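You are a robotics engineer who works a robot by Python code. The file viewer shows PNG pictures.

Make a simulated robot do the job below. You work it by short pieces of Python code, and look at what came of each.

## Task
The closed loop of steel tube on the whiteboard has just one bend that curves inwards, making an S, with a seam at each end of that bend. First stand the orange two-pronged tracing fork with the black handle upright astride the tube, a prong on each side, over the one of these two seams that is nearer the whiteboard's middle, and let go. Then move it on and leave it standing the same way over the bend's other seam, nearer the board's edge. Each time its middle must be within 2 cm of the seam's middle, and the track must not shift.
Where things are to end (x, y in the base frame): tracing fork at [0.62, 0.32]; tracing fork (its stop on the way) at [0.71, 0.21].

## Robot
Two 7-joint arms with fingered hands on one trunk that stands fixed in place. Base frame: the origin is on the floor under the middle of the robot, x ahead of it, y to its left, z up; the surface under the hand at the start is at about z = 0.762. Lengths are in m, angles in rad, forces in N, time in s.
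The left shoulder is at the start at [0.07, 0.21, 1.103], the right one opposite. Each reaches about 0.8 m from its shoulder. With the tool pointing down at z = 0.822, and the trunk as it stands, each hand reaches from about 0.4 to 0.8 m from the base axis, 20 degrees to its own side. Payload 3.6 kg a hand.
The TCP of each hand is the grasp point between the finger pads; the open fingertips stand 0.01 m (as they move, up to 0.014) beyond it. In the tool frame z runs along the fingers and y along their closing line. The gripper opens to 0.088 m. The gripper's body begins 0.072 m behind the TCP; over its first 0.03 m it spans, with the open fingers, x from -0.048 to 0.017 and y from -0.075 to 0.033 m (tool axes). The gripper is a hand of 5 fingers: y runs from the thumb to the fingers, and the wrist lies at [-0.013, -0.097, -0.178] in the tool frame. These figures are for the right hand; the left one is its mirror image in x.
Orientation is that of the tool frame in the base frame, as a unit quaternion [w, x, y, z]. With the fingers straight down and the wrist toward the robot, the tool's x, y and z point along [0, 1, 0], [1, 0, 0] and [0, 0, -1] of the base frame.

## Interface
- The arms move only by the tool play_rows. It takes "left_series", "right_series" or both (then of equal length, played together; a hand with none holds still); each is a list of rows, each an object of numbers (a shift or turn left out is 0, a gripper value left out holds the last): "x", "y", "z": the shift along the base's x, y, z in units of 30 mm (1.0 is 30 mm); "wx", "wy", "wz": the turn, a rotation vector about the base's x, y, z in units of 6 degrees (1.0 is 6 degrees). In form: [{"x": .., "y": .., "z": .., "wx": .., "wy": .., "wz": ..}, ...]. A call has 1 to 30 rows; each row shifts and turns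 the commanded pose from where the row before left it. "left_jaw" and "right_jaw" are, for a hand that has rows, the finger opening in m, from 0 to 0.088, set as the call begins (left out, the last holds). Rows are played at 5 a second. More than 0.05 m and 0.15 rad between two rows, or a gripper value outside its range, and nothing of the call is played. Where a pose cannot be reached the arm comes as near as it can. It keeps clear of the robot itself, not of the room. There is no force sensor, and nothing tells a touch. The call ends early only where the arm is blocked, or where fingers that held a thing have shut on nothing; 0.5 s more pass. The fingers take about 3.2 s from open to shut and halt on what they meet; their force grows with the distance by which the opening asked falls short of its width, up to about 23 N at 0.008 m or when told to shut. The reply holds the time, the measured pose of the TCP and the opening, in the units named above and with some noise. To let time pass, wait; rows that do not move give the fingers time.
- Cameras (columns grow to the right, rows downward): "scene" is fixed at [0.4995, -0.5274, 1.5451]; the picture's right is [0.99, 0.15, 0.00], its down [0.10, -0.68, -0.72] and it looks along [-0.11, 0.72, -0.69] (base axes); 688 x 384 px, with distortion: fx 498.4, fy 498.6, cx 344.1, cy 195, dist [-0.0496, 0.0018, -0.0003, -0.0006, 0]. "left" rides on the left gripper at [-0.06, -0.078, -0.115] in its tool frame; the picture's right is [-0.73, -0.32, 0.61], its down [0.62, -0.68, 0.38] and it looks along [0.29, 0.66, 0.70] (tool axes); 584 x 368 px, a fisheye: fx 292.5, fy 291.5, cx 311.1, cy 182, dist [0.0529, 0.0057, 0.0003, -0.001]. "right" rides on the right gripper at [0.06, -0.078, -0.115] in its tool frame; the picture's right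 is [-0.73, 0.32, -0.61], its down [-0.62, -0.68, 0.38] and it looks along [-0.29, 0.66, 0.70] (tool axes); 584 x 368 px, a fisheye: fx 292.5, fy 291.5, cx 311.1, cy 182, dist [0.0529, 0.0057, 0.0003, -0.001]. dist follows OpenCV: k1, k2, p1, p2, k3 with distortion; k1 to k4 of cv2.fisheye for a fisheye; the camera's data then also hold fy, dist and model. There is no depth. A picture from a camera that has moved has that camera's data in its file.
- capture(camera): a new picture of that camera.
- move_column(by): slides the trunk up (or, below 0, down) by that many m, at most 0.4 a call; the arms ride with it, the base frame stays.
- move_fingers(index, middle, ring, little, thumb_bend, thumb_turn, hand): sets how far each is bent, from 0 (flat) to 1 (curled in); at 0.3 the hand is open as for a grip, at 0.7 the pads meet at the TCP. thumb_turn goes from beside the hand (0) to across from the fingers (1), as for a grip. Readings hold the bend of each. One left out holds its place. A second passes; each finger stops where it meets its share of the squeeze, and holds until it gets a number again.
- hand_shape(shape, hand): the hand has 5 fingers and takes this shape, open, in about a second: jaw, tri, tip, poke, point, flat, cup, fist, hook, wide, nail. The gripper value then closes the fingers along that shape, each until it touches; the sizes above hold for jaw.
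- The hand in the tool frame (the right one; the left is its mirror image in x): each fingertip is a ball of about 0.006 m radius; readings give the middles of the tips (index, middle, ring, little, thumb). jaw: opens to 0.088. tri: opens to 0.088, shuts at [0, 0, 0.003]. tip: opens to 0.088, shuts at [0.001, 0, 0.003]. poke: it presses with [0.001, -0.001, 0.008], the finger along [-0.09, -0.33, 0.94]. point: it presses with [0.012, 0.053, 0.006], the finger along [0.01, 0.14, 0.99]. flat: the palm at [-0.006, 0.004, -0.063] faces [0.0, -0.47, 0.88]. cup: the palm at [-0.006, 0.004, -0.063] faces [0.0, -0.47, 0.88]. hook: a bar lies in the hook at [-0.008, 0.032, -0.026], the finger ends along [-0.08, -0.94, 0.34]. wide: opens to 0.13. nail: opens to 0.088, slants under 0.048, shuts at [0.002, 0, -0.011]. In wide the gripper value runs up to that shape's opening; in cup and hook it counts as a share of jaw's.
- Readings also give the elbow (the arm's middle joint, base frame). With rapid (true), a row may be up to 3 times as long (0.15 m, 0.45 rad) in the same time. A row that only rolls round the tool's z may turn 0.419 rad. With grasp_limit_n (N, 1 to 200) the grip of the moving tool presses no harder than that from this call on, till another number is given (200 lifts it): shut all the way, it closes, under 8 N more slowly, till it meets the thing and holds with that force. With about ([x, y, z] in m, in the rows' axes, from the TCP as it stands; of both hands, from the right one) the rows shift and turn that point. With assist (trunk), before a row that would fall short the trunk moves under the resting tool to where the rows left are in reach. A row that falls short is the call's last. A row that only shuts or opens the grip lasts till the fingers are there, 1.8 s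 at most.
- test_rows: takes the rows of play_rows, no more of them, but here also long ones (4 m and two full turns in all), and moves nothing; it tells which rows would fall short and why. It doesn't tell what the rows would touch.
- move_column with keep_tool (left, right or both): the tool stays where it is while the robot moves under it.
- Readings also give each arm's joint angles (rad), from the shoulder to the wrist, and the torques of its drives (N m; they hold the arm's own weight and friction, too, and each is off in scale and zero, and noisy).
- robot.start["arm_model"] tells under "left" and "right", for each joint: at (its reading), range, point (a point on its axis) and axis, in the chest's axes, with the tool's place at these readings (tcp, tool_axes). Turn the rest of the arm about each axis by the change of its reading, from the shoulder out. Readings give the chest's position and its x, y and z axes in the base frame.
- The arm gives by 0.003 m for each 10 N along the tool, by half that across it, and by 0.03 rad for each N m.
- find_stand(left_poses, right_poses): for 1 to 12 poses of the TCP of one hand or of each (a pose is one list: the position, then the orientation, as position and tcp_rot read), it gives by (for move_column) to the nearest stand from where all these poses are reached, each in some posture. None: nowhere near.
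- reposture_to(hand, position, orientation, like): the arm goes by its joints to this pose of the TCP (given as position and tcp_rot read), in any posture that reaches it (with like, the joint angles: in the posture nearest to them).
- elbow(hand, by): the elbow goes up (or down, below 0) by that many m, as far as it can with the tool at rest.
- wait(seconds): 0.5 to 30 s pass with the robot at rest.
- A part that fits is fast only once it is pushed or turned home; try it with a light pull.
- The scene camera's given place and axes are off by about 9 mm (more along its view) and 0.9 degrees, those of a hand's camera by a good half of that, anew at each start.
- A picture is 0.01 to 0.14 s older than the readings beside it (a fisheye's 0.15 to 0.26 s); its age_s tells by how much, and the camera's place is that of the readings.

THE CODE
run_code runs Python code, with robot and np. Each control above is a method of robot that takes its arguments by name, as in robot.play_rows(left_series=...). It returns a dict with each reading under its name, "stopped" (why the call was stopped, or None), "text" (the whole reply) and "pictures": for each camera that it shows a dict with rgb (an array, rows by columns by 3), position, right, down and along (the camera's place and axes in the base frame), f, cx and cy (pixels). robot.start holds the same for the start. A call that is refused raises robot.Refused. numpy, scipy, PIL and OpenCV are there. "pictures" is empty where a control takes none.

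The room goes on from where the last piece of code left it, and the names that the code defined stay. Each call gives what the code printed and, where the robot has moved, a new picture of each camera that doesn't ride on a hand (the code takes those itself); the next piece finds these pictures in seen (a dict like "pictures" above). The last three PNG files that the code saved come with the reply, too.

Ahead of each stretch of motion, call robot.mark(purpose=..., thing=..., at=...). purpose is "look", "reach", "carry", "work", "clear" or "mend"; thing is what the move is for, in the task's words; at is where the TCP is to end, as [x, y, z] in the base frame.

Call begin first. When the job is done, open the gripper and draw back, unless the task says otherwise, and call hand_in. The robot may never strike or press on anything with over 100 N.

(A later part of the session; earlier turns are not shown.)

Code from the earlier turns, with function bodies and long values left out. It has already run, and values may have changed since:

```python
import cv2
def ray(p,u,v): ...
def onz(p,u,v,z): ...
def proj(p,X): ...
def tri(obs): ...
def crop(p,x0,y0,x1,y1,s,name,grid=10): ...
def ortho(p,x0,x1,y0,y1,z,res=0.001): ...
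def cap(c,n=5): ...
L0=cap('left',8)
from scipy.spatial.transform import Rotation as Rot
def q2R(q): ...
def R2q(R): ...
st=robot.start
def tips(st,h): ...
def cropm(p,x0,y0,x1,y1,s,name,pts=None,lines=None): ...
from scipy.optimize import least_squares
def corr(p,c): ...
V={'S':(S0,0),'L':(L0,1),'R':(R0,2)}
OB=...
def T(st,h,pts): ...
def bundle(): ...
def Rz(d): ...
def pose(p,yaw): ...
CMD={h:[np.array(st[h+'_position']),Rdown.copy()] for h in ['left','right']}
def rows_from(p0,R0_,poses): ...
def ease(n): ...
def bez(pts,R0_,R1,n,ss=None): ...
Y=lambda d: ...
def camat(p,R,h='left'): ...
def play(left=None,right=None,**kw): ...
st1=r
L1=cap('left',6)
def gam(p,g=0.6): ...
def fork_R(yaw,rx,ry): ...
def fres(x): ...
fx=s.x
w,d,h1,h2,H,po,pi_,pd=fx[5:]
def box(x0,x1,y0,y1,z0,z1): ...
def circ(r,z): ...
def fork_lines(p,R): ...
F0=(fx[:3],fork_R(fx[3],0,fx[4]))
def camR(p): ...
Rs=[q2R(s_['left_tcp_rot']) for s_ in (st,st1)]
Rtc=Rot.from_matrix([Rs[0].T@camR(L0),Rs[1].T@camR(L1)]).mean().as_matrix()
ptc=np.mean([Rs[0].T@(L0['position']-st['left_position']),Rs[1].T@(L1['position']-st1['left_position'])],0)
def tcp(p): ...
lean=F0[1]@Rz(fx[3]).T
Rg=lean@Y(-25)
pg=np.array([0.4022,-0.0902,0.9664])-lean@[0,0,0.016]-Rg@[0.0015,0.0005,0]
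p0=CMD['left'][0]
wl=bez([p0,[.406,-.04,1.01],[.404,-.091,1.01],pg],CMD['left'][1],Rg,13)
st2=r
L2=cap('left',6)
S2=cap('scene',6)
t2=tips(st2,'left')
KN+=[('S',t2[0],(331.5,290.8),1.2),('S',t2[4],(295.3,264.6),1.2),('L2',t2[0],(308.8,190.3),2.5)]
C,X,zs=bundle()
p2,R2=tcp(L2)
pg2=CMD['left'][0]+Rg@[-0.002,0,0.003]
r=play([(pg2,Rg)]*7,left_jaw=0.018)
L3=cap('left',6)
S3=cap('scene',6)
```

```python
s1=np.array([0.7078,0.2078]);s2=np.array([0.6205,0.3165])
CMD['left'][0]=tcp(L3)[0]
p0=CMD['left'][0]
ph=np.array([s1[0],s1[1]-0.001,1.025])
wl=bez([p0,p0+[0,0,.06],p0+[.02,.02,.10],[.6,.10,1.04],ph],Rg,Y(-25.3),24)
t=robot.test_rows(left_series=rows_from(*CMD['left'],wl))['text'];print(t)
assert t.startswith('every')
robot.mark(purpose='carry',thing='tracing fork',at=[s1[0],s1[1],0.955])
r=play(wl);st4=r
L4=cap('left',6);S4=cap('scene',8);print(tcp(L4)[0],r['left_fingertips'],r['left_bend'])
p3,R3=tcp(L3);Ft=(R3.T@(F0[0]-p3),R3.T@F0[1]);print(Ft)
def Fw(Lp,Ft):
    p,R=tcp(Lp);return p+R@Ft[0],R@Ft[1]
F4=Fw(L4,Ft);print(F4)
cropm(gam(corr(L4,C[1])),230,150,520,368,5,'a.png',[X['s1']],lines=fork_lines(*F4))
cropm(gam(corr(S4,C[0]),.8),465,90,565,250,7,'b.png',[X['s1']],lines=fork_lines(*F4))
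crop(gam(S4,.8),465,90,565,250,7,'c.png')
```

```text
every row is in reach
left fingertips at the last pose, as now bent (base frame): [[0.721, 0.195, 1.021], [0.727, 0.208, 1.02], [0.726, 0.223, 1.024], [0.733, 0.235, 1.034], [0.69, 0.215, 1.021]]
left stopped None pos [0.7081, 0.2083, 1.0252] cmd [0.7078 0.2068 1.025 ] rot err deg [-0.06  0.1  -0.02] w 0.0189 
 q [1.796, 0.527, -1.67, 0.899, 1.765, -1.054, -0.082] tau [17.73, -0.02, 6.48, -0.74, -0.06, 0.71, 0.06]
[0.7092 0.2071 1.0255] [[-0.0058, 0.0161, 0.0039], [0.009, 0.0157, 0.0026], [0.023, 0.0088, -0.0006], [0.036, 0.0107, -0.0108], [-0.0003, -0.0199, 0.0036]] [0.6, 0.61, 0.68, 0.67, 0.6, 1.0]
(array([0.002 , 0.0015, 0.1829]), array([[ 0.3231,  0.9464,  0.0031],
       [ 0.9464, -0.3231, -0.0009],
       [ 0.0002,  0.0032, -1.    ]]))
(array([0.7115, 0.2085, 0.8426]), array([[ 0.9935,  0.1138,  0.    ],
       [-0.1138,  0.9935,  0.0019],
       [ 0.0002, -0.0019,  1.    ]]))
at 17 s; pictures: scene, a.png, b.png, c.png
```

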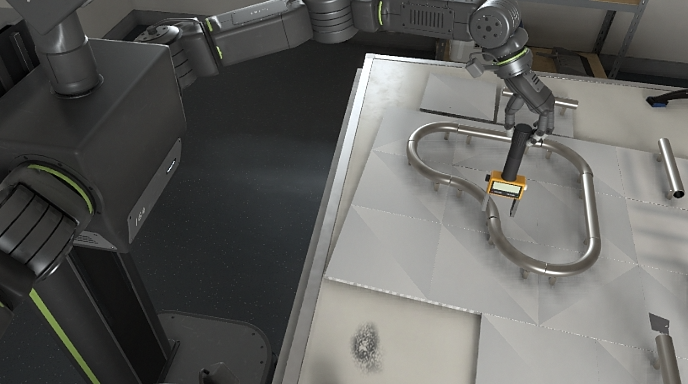

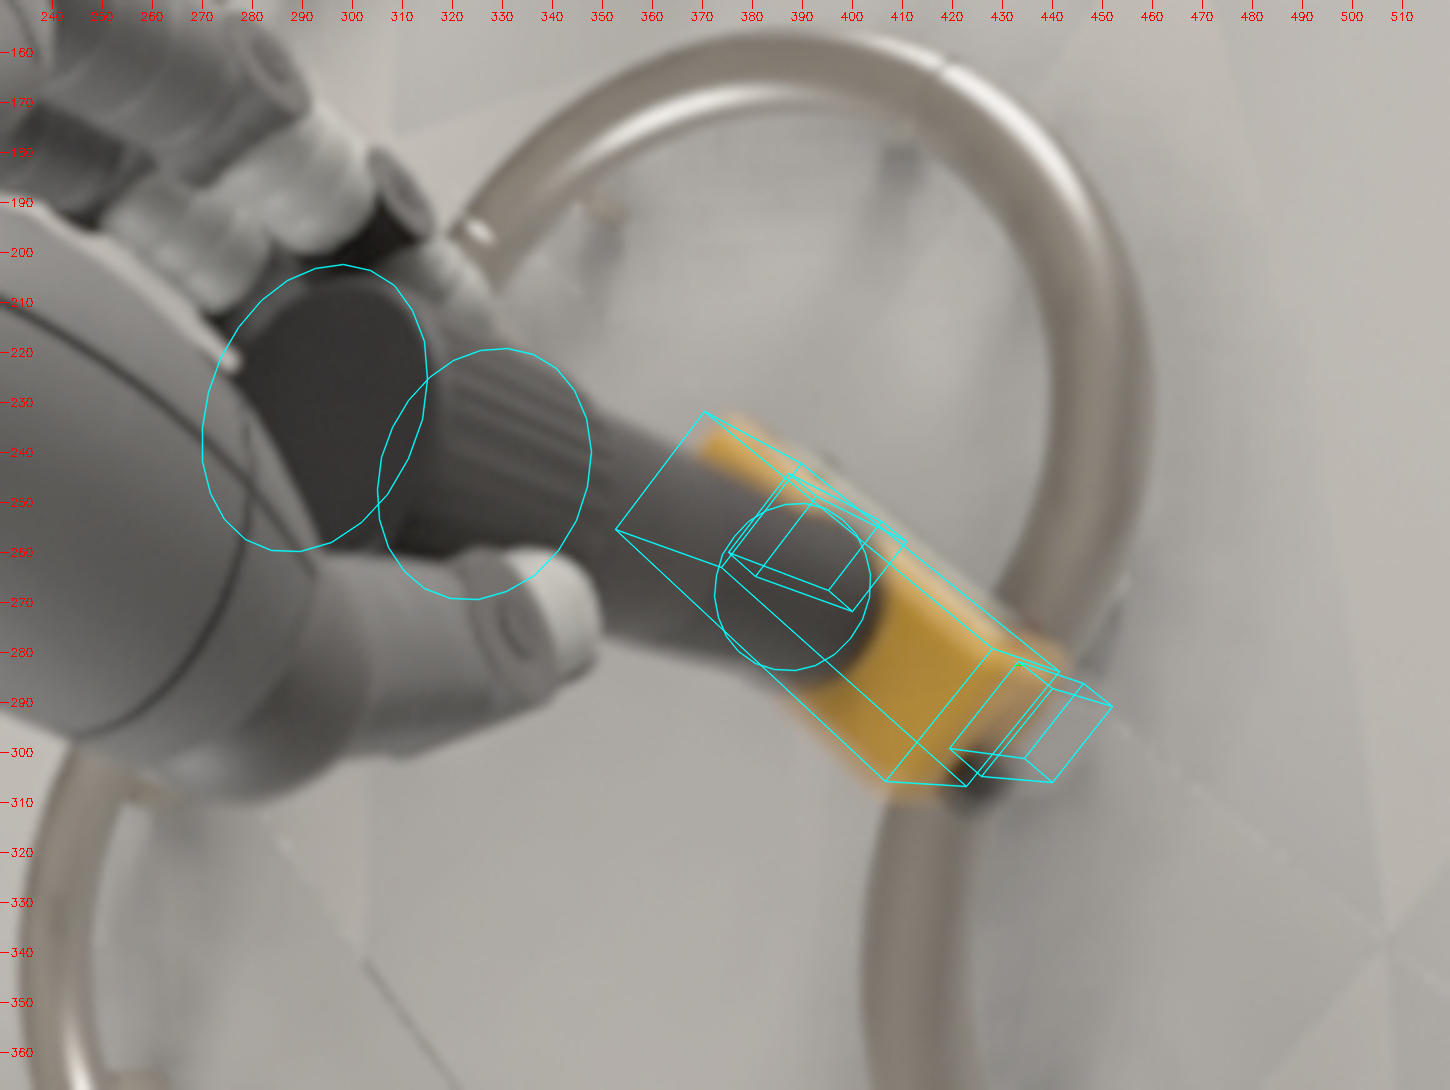

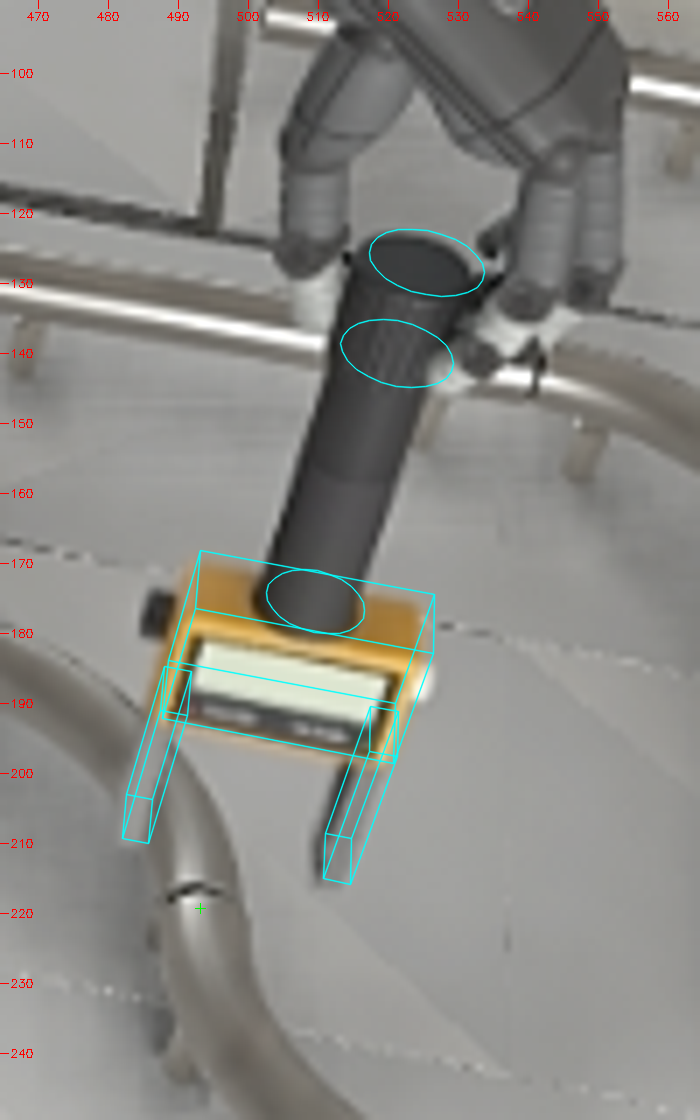

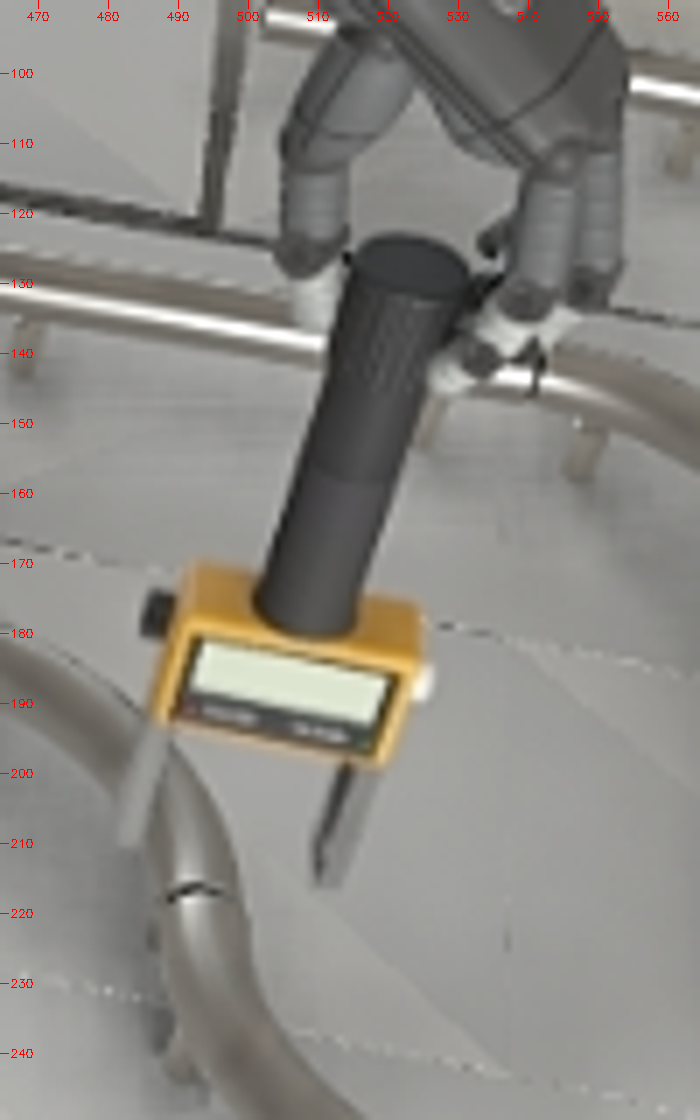

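```python
Sc=corr(S4,C[0])
def fitpose(obs,F,zfix=None):
    def res(x):
        R=Rot.from_rotvec(x[3:]).as_matrix()@F[1];p=F[0]+x[:3]
        r=np.ravel([(proj(c,p+R@np.array(q))[0]-uv)/sg for c,q,uv,sg in obs])
        return r if zfix is None else np.r_[r,(p[2]-zfix)/0.001]
    s=least_squares(res,np.zeros(6),x_scale=0.01);R=Rot.from_rotvec(s.x[3:]).as_matrix()@F[1];p=F[0]+s.x[:3]
    print('foot',p,'yaw,ry,rx',Rot.from_matrix(R).as_euler('ZYX',degrees=True),'cost',round(s.cost,1));return p,R
L4c=corr(L4,C[1])
F4b=fitpose([(Sc,(0,0,H),(521.9,127.6),.5),(Sc,(-w,d,h2),(491.6,169.2),1),(Sc,(w,d,h2),(525.1,175.6),1),(Sc,(-w,-d,h1),(485.8,193.1),1),(Sc,(w,-d,h1),(519.6,199.6),1),(Sc,(-po,-pd,0),(481.2,209.8),.7),(Sc,(pi_,-pd,0),(508.9,216.1),.7),(Sc,(po,-pd,0),(512.9,216.8),.7),
(L4c,(0,0,H),(296,235),2),(L4c,(0,0,h2),(390.3,269.5),1.5),(L4c,(-w,d,h2),(407.3,310),3),(L4c,(w,-d,h2),(375.5,231),3),(L4c,(-w,-d,h1),(444.5,281),3)],F4)
CMD['left'][0]=tcp(L4)[0];p0=CMD['left'][0];Rh=CMD['left'][1]
dxy=np.clip(s1-F4b[0][:2],-.004,.004)
pe=np.array([p0[0]+dxy[0],p0[1]+dxy[1],0.957]);print(pe)
t=np.arange(1,13)/12;ss=1-(1-ease(12))**1.4
wl=bez([p0,[pe[0],pe[1],1.0],pe],Rh,Rh,12,ss)
robot.mark(purpose='carry',thing='tracing fork',at=pe.tolist())
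r=play(wl);st5=r
L5=cap('left',6);S5=cap('scene',8);print(tcp(L5)[0],r['left_fingertips'],r['left_bend'])
p4,R4=tcp(L4);Ft4=(R4.T@(F4b[0]-p4),R4.T@F4b[1]);F5=Fw(L5,Ft4);print(F5[0])
cropm(gam(corr(L5,C[1])),230,150,520,368,5,'a.png',[X['s1']],lines=fork_lines(*Fw(L5,Ft)))
cropm(gam(corr(S5,C[0]),.8),455,130,555,270,8,'b.png',[X['s1']],lines=fork_lines(*F5))
crop(gam(S5,.8),460,190,530,260,14,'c.png')
```

```text
foot [0.7099 0.2074 0.8407] yaw,ry,rx [-8.5053 -0.8474 -0.4145] cost 5.9
[0.7071 0.2075 0.957 ]
left stopped None pos [0.7043, 0.2076, 0.9573] cmd [0.7071 0.2075 0.957 ] rot err deg [-0.06  0.1  -0.02] w 0.0189 
 q [1.705, 0.576, -1.726, 1.004, 1.728, -0.913, -0.031] tau [17.36, -0.32, 6.77, -0.88, -0.01, 0.51, 0.02]
[0.7051 0.2069 0.9582] [[-0.0058, 0.0161, 0.0039], [0.0092, 0.0155, 0.0046], [0.023, 0.0088, -0.0006], [0.036, 0.0107, -0.0108], [0.0006, -0.0187, 0.0032]] [0.6, 0.6, 0.68, 0.67, 0.6, 1.0]
[0.7057 0.207  0.7735]
at 20 s; pictures: scene, a.png, b.png, c.png
```

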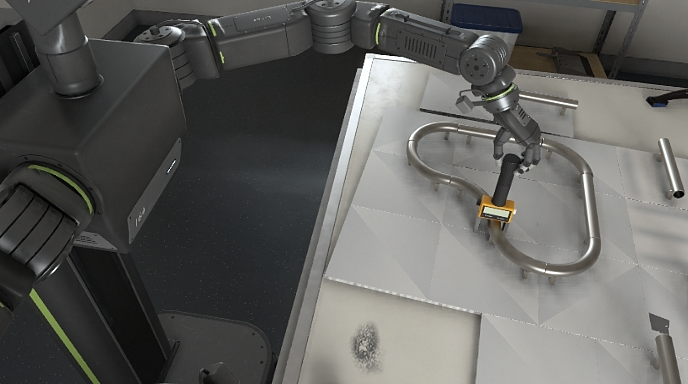

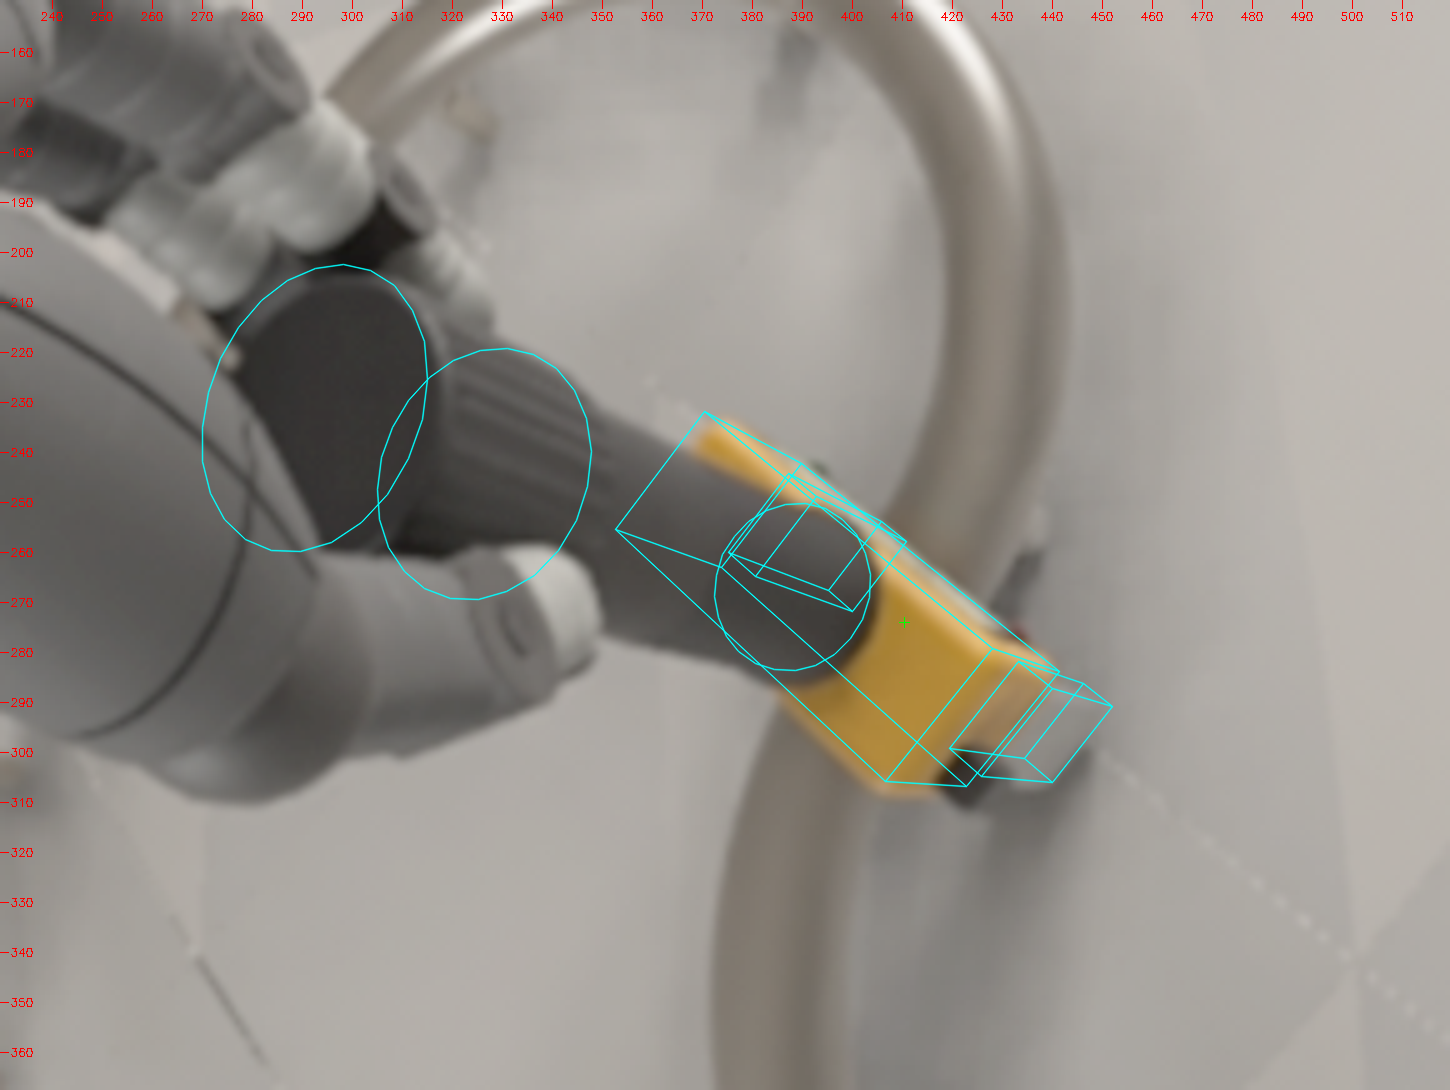

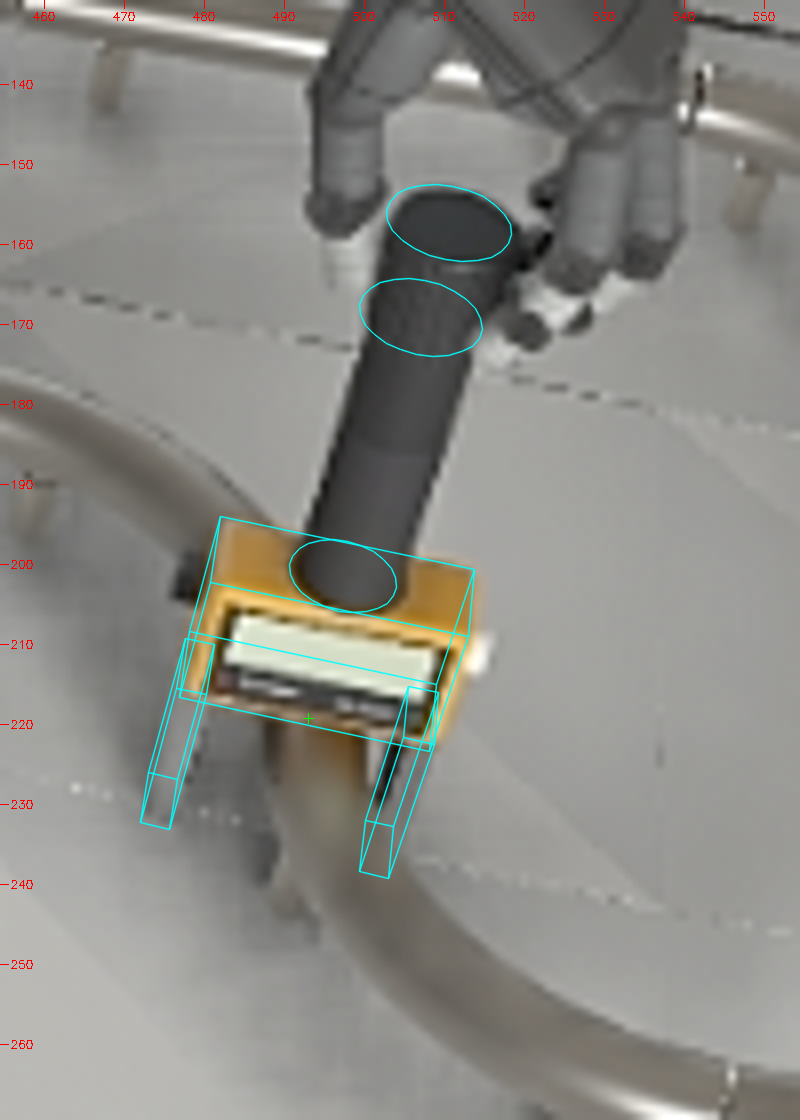

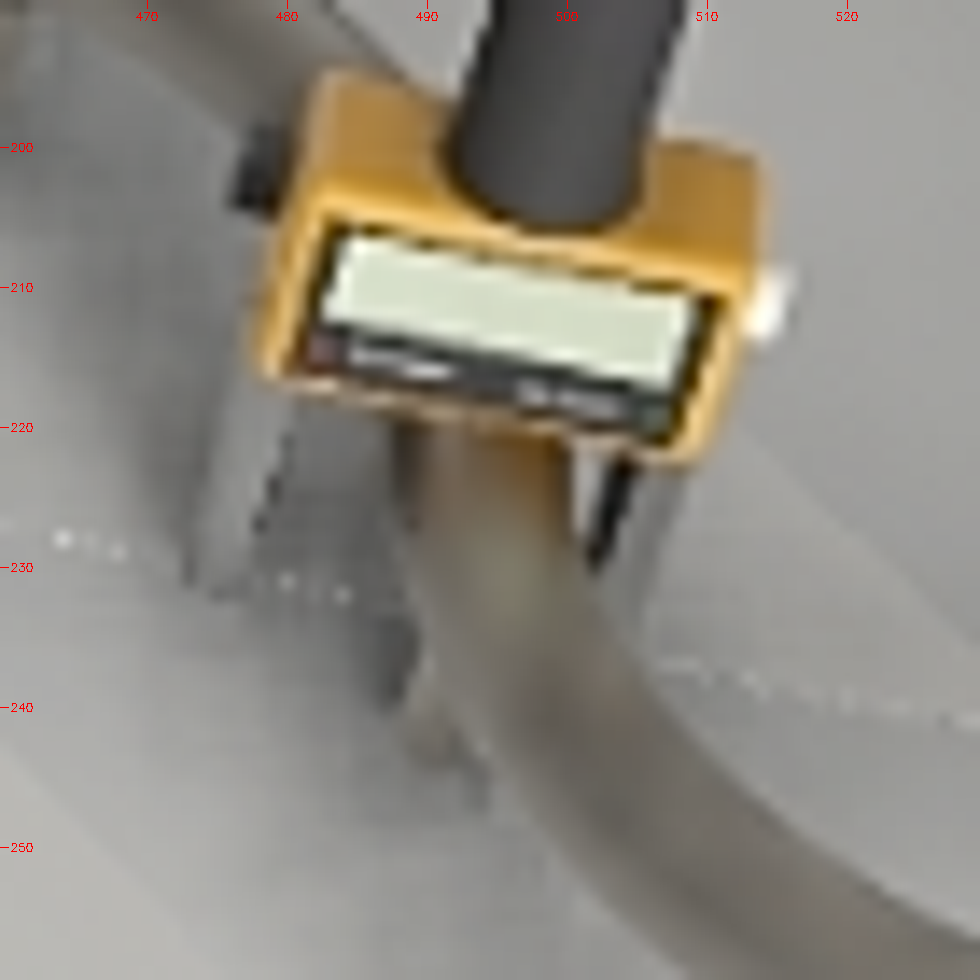

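```python
def shift(a,b,x0,y0,x1,y1):
    A=cv2.cvtColor(a['rgb'],cv2.COLOR_RGB2GRAY).astype(np.float32);B=cv2.cvtColor(b['rgb'],cv2.COLOR_RGB2GRAY).astype(np.float32)
    M=np.array([[1,0,x0],[0,1,y0]],np.float32)
    try:
        cc,M=cv2.findTransformECC(A[y0:y1,x0:x1],B,M,cv2.MOTION_TRANSLATION,(3,100,1e-6),None,1)
    except Exception as e: return None
    return (M[:,2]-[x0,y0]).round(2),round(cc,3)
pe=CMD['left'][0]+[0.001,0,-0.002]
robot.mark(purpose='carry',thing='tracing fork',at=pe.tolist())
r=play(bez([CMD['left'][0],pe],Rh,Rh,2));st6=r
L6=cap('left',6);S6=cap('scene',8);print(tcp(L6)[0],r['left_fingertips'],r['left_bend'])
print('scene body',shift(S5,S6,480,200,512,220),'hand',shift(S5,S6,490,100,540,150))
print('left cap',shift(L5,L6,290,205,345,255),'body',shift(L5,L6,392,268,432,306),'| earlier',shift(L4,L5,290,205,345,255),shift(L4,L5,392,268,432,306))
cropm(gam(corr(L6,C[1])),230,150,520,368,5,'a.png',[X['s1']],lines=fork_lines(*Fw(L6,Ft)))
crop(gam(S6,.8),460,190,530,260,14,'c.png')
```

```text
left stopped None pos [0.7052, 0.2067, 0.9552] cmd [0.7081 0.2075 0.955 ] rot err deg [-0.06  0.1  -0.02] w 0.0201 
 q [1.7, 0.569, -1.724, 0.993, 1.73, -0.913, -0.035] tau [15.16, -0.22, 5.2, -0.46, -0.06, 0.29, 0.04]
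[0.7062 0.2059 0.9566] [[-0.0055, 0.0157, 0.003], [0.0105, 0.0158, 0.003], [0.023, 0.0088, -0.0006], [0.036, 0.0107, -0.0108], [0.0003, -0.0197, 0.003]] [0.61, 0.61, 0.68, 0.67, 0.59, 1.0]
scene body (array([0.1 , 0.01]), 0.994) hand (array([0.72, 0.52]), 0.958)
left cap (array([-0.2,  1.5]), 0.997) body (array([-0.37,  1.7 ]), 0.997) | earlier (array([ 0.48, -0.81]), 0.989) (array([-1.36, -0.27]), 0.912)
at 21 s; pictures: scene, a.png, c.png
```

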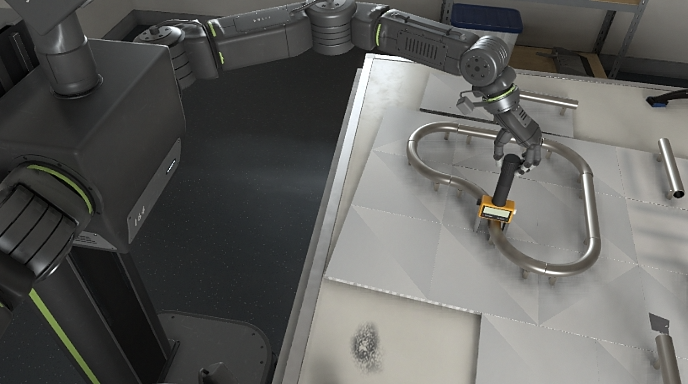

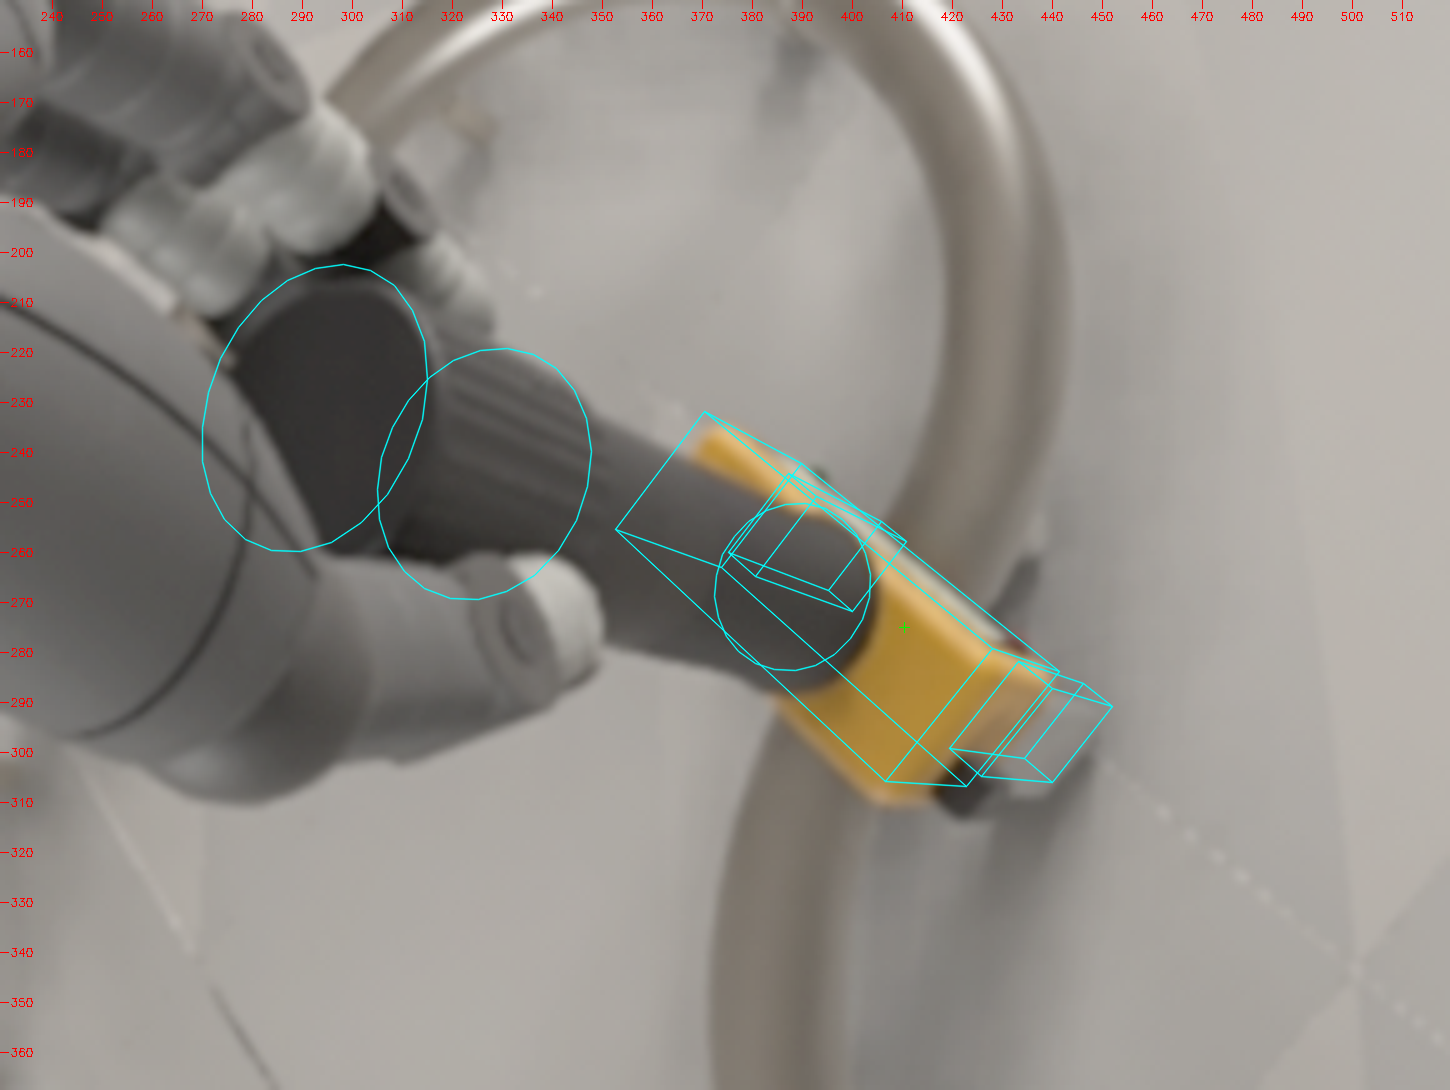

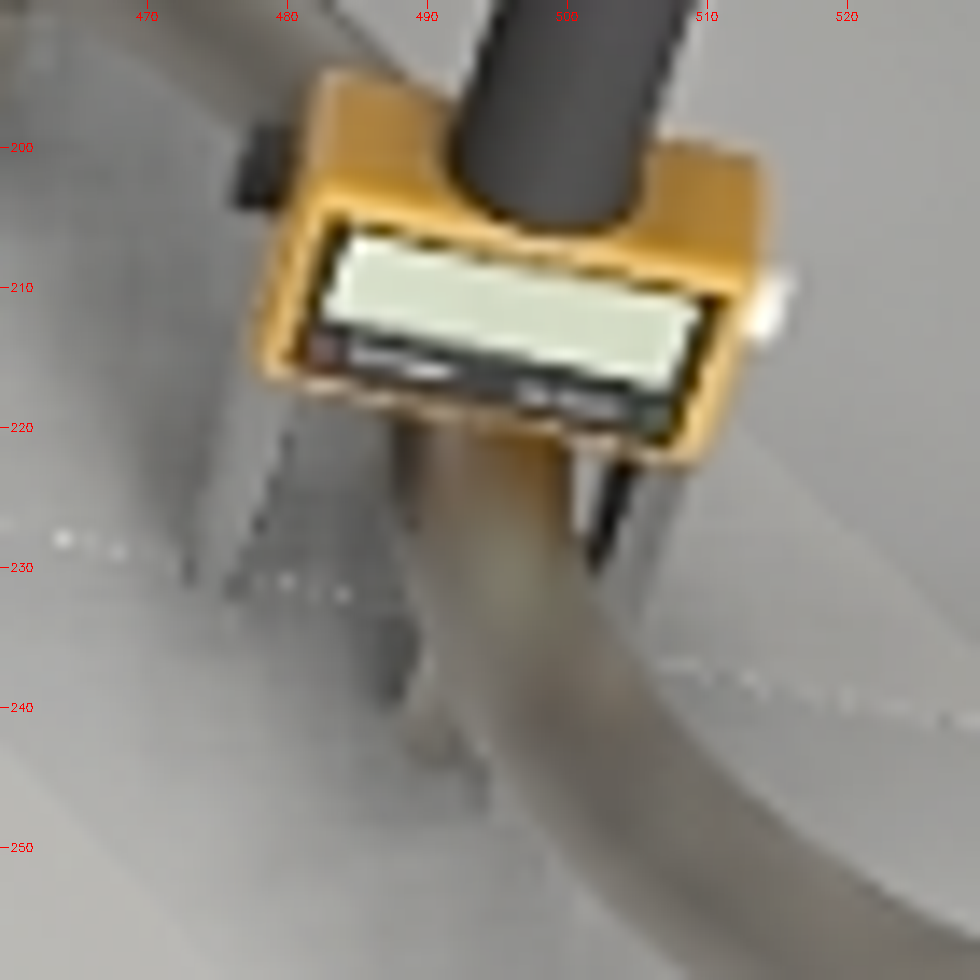

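```python
pe=CMD['left'][0]
robot.mark(purpose='clear',thing='tracing fork',at=pe.tolist())
r=play([(pe,Rh)]*12,left_jaw=0.08);st7=r
L7=cap('left',6);S7=cap('scene',8);print(tcp(L7)[0],r['left_fingertips'],r['left_bend'],r['t'])
print('scene body',shift(S6,S7,480,200,512,220))
cropm(gam(corr(L7,C[1])),230,150,520,368,5,'a.png',[X['s1']],lines=fork_lines(*Fw(L7,Ft)))
cropm(gam(corr(S7,C[0]),.8),455,130,555,270,8,'b.png',[X['s1']],lines=fork_lines([s1[0],s1[1],.7723],Rz(-6.3)))
crop(gam(S7,.8),460,190,530,260,14,'c.png')
```

```text
left stopped None pos [0.7054, 0.2074, 0.9542] cmd [0.7081 0.2075 0.955 ] rot err deg [-0.06  0.1  -0.02] w 0.0794 
 q [1.698, 0.571, -1.724, 0.995, 1.728, -0.909, -0.035] tau [16.74, -0.05, 6.44, -0.92, -0.03, 0.46, 0.03]
[0.7062 0.2054 0.9546] [[-0.0046, 0.0458, 0.003], [0.0092, 0.0455, 0.0034], [0.0229, 0.0476, -0.0006], [0.0355, 0.0445, -0.0139], [0.0005, -0.0473, 0.0015]] [0.33, 0.34, 0.33, 0.35, 0.34, 0.98] 24.7
scene body (array([-0.29, -0.03]), 0.982)
at 25 s; pictures: scene, a.png, b.png, c.png
```

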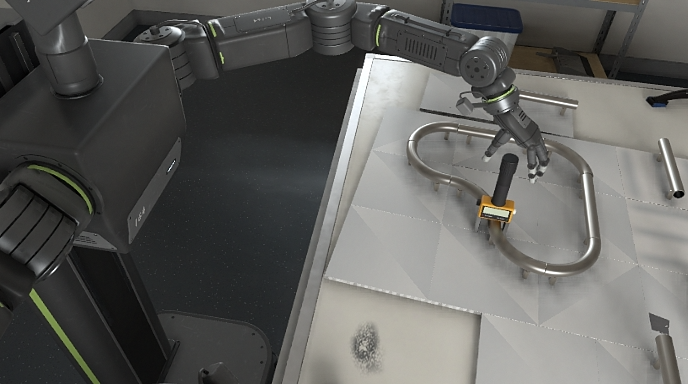

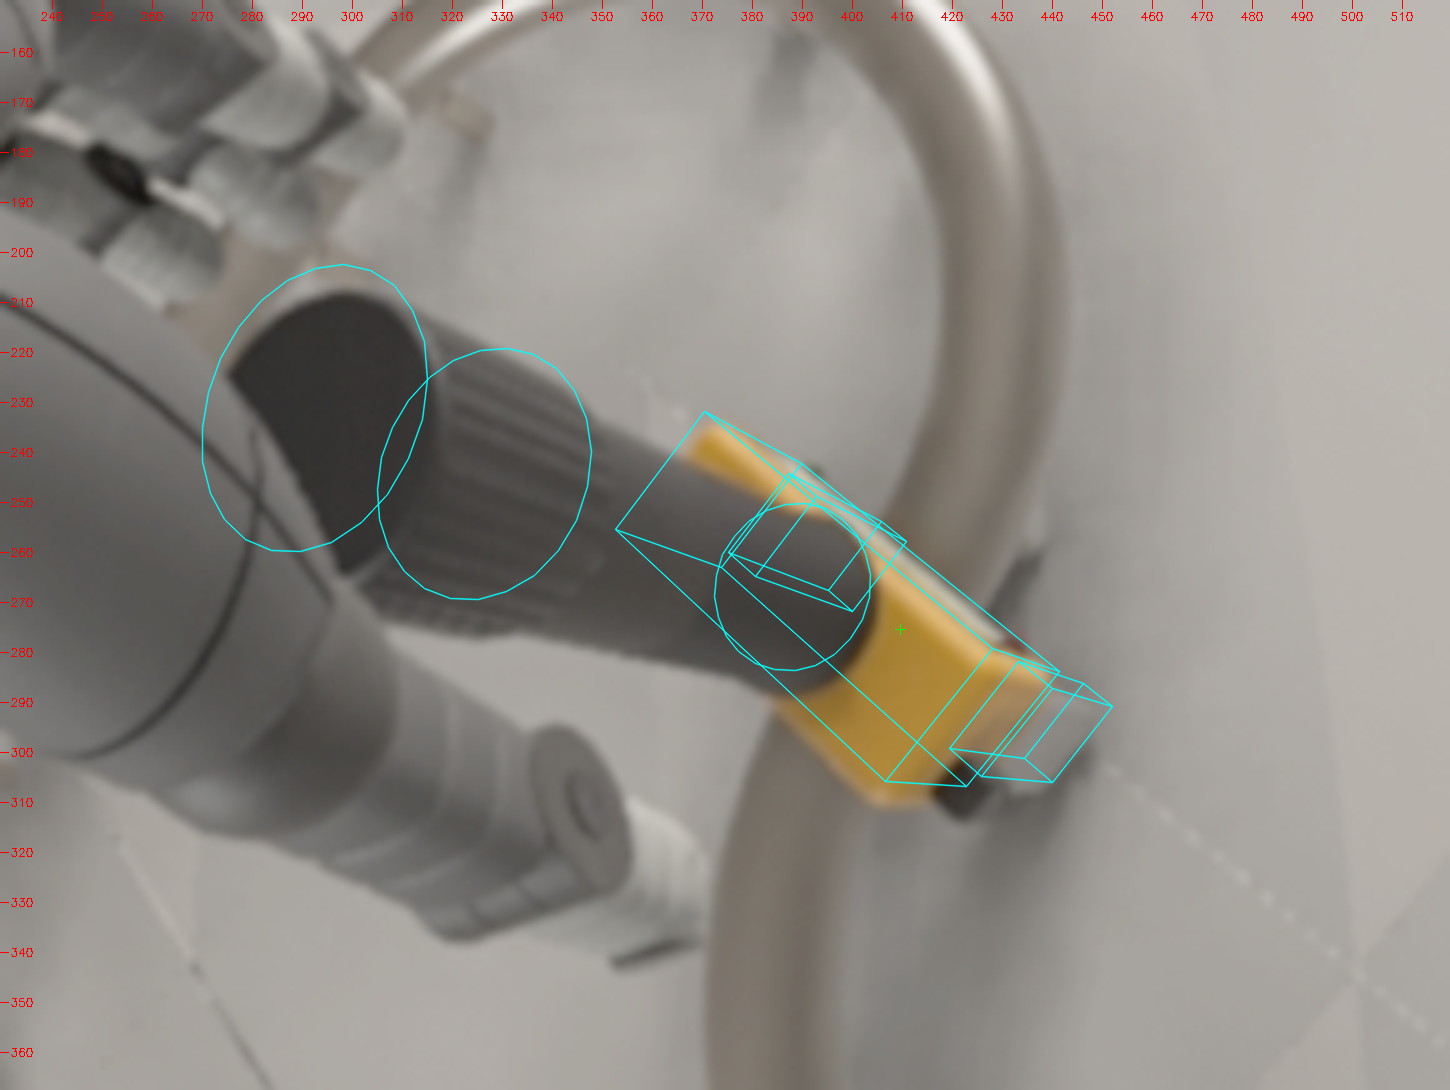

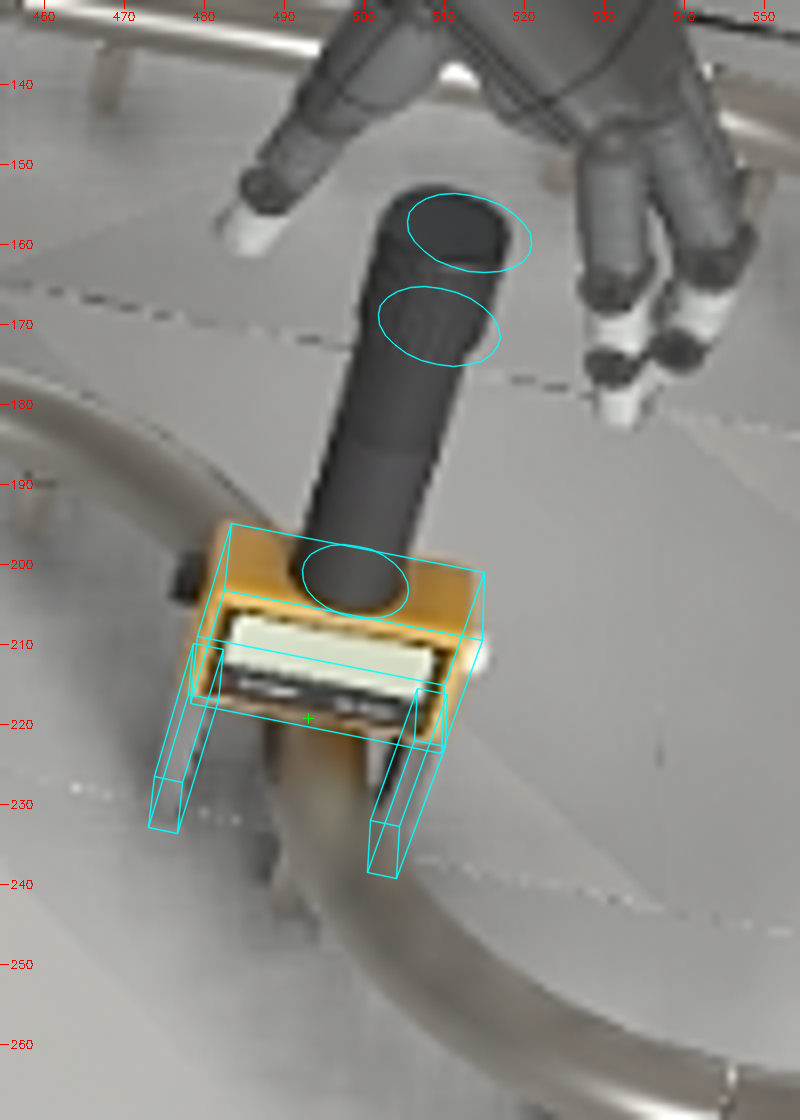

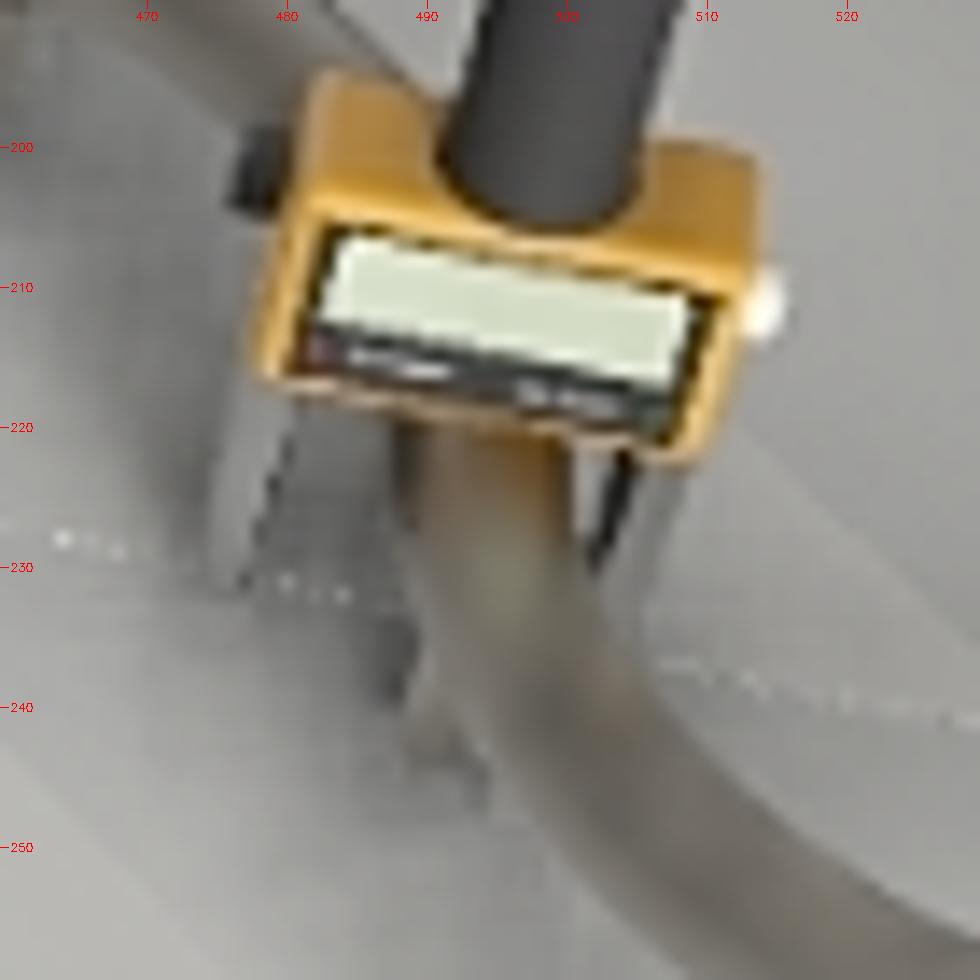

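```python
L7c=corr(L7,C[1])
F7=fitpose([(Sc,(0,0,H),(510.3,157.5),.5),(Sc,(-w,d,h2),(482.3,194),1),(Sc,(w,d,h2),(513.8,200.7),1),(Sc,(-w,-d,h1),(477,216.3),1),(Sc,(w,-d,h1),(509.3,223),1),(Sc,(-po,-pd,0),(473.3,231.3),.7),
(L7c,(0,0,H),(295,237),2),(L7c,(0,0,h2),(389,271.5),1.5),(L7c,(-w,d,h2),(405,311),3),(L7c,(w,-d,h2),(373,232.5),3),(L7c,(-w,-d,h1),(441,284),3)],F5)
print('offset from seam',F7[0][:2]+F7[1][:2,2]*0.05-s1)
pe=CMD['left'][0]+[-.001,.001,.001]
robot.mark(purpose='reach',thing='tracing fork',at=pe.tolist())
r=play([(pe,Rh)]*12,left_jaw=0.018);st8=r
L8=cap('left',6);S8=cap('scene',8);print(tcp(L8)[0],r['left_fingertips'],r['left_bend'],r['t'])
print('scene body',shift(S7,S8,480,200,512,220))
cropm(gam(corr(L8,C[1])),230,150,520,368,4,'a.png',[X['s1']],lines=fork_lines(*Fw(L8,Ft)))
J=np.array([0.6089,0.2184])
p0=tcp(L8)[0]
def sm(t): t=np.clip(t,0,1);return 0.5*(1-np.cos(np.pi*t))
a0=np.arctan2(*(p0[:2]-J)[::-1]);r0=np.linalg.norm(p0[:2]-J);a1=np.arctan2(*(s2-J)[::-1]);r1=np.linalg.norm(s2-J)
print(np.degrees([a0,a1]),r0,r1)
wl=[]
for i in range(1,31):
    u=sm((i-2)/25);a=a0+(a1-a0)*u;rr=r0+(r1-r0)*sm((i-1)/8)
    z=p0[2]+0.02*sm(i/6)+(0.963-p0[2]-0.02)*sm((i-24)/6)
    wl.append((np.array([J[0]+rr*np.cos(a),J[1]+rr*np.sin(a),z]),Y(-25.3+91*u)))
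print(robot.test_rows(left_series=rows_from(p0,Rh,wl))['text'])
```

```text
foot [0.7079 0.2092 0.7738] yaw,ry,rx [-8.8663 -1.5253  0.5985] cost 2.5
offset from seam [-0.0013  0.001 ]
left stopped None pos [0.7056, 0.2075, 0.9551] cmd [0.7071 0.2085 0.956 ] rot err deg [-0.06  0.1  -0.02] w 0.0227 
 q [1.7, 0.574, -1.724, 0.998, 1.726, -0.911, -0.035] tau [16.73, -0.36, 6.55, -0.7, -0.04, 0.48, 0.05]
[0.7053 0.2073 0.9561] [[-0.0052, 0.0183, 0.0033], [0.0092, 0.0199, 0.003], [0.0229, 0.0127, 0.0004], [0.0365, 0.0148, -0.0099], [-0.0004, -0.0158, 0.0015]] [0.59, 0.58, 0.64, 0.64, 0.6, 1.0] 27.4
scene body (array([0.47, 0.06]), 0.952)
[-6.5823 83.2563] 0.09707942631165999 0.09878345003086296
every row is in reach
left fingertips at the last pose, as now bent (base frame): [[0.632, 0.332, 0.959], [0.62, 0.338, 0.959], [0.605, 0.339, 0.961], [0.594, 0.346, 0.972], [0.614, 0.303, 0.96]]
at 27 s; pictures: scene, a.png
```

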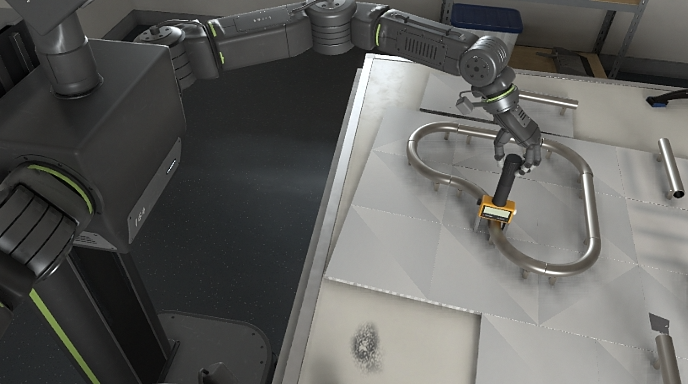

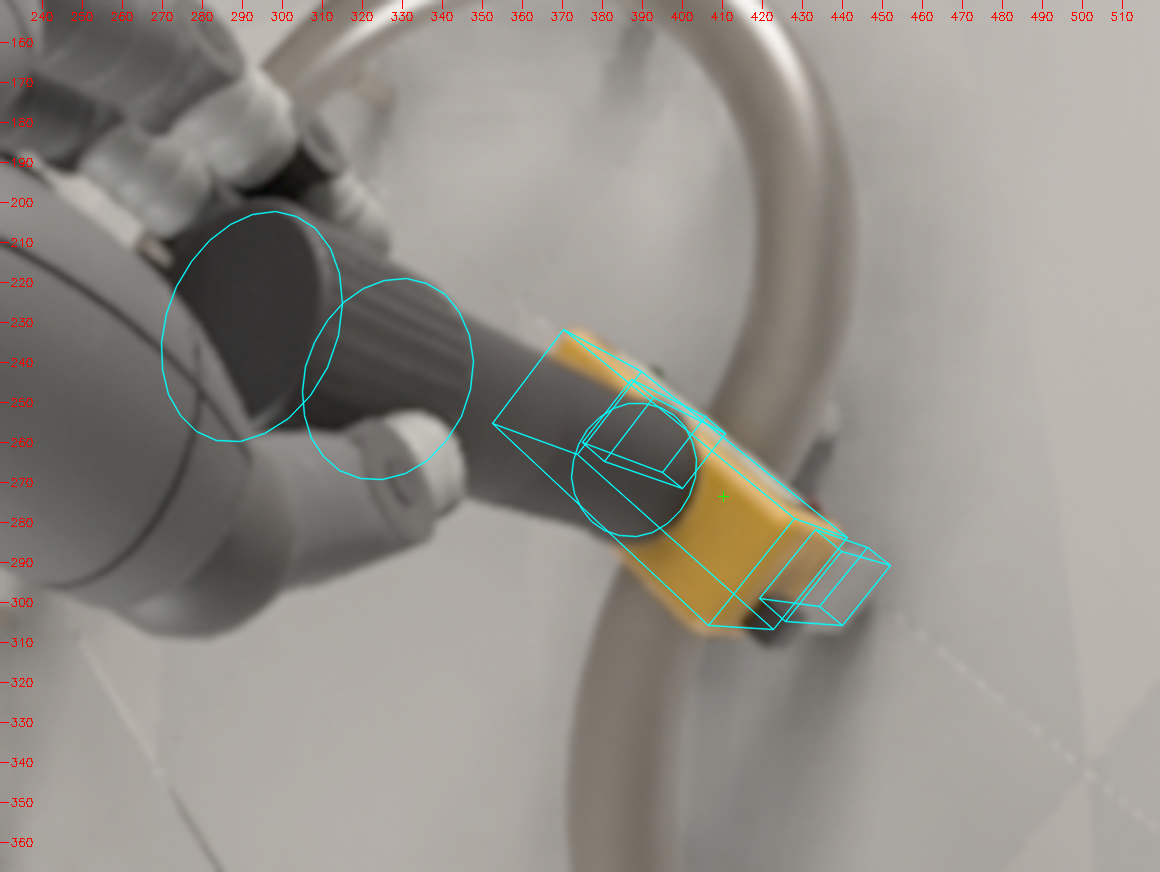

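```python
CMD['left'][0]=p0
robot.mark(purpose='carry',thing='tracing fork',at=[s2[0],s2[1],0.957])
r=play(wl);st9=r
L9=cap('left',6);S9=cap('scene',8);print(tcp(L9)[0],r['left_fingertips'],r['left_bend'],r['t'])
F9=Fw(L9,Ft4);print(F9[0])
cropm(gam(corr(L9,C[1])),230,150,520,368,5,'a.png',[X['s2']],lines=fork_lines(*Fw(L9,Ft)))
cropm(gam(corr(S9,C[0]),.8),415,85,515,215,8,'b.png',[X['s2']],lines=fork_lines(*F9))
crop(gam(S9,.8),425,105,490,215,10,'c.png',5)
```

```text
left stopped None pos [0.62, 0.3161, 0.9615] cmd [0.6205 0.3165 0.963 ] rot err deg [ 0.02  0.11 -0.19] w 0.0224 
 q [2.105, 0.565, -2.358, 1.386, 1.471, -1.368, 1.868] tau [15.82, -1.38, 5.93, -2.96, -0.78, -0.23, 0.08]
[0.6209 0.3187 0.962 ] [[-0.0052, 0.0183, 0.0033], [0.0087, 0.0173, 0.0035], [0.0229, 0.0127, 0.0004], [0.0365, 0.0148, -0.0099], [-0.0004, -0.0158, 0.0015]] [0.59, 0.59, 0.64, 0.64, 0.6, 1.0] 33.8
[0.6203 0.3195 0.7773]
at 34 s; pictures: scene, a.png, b.png, c.png
```

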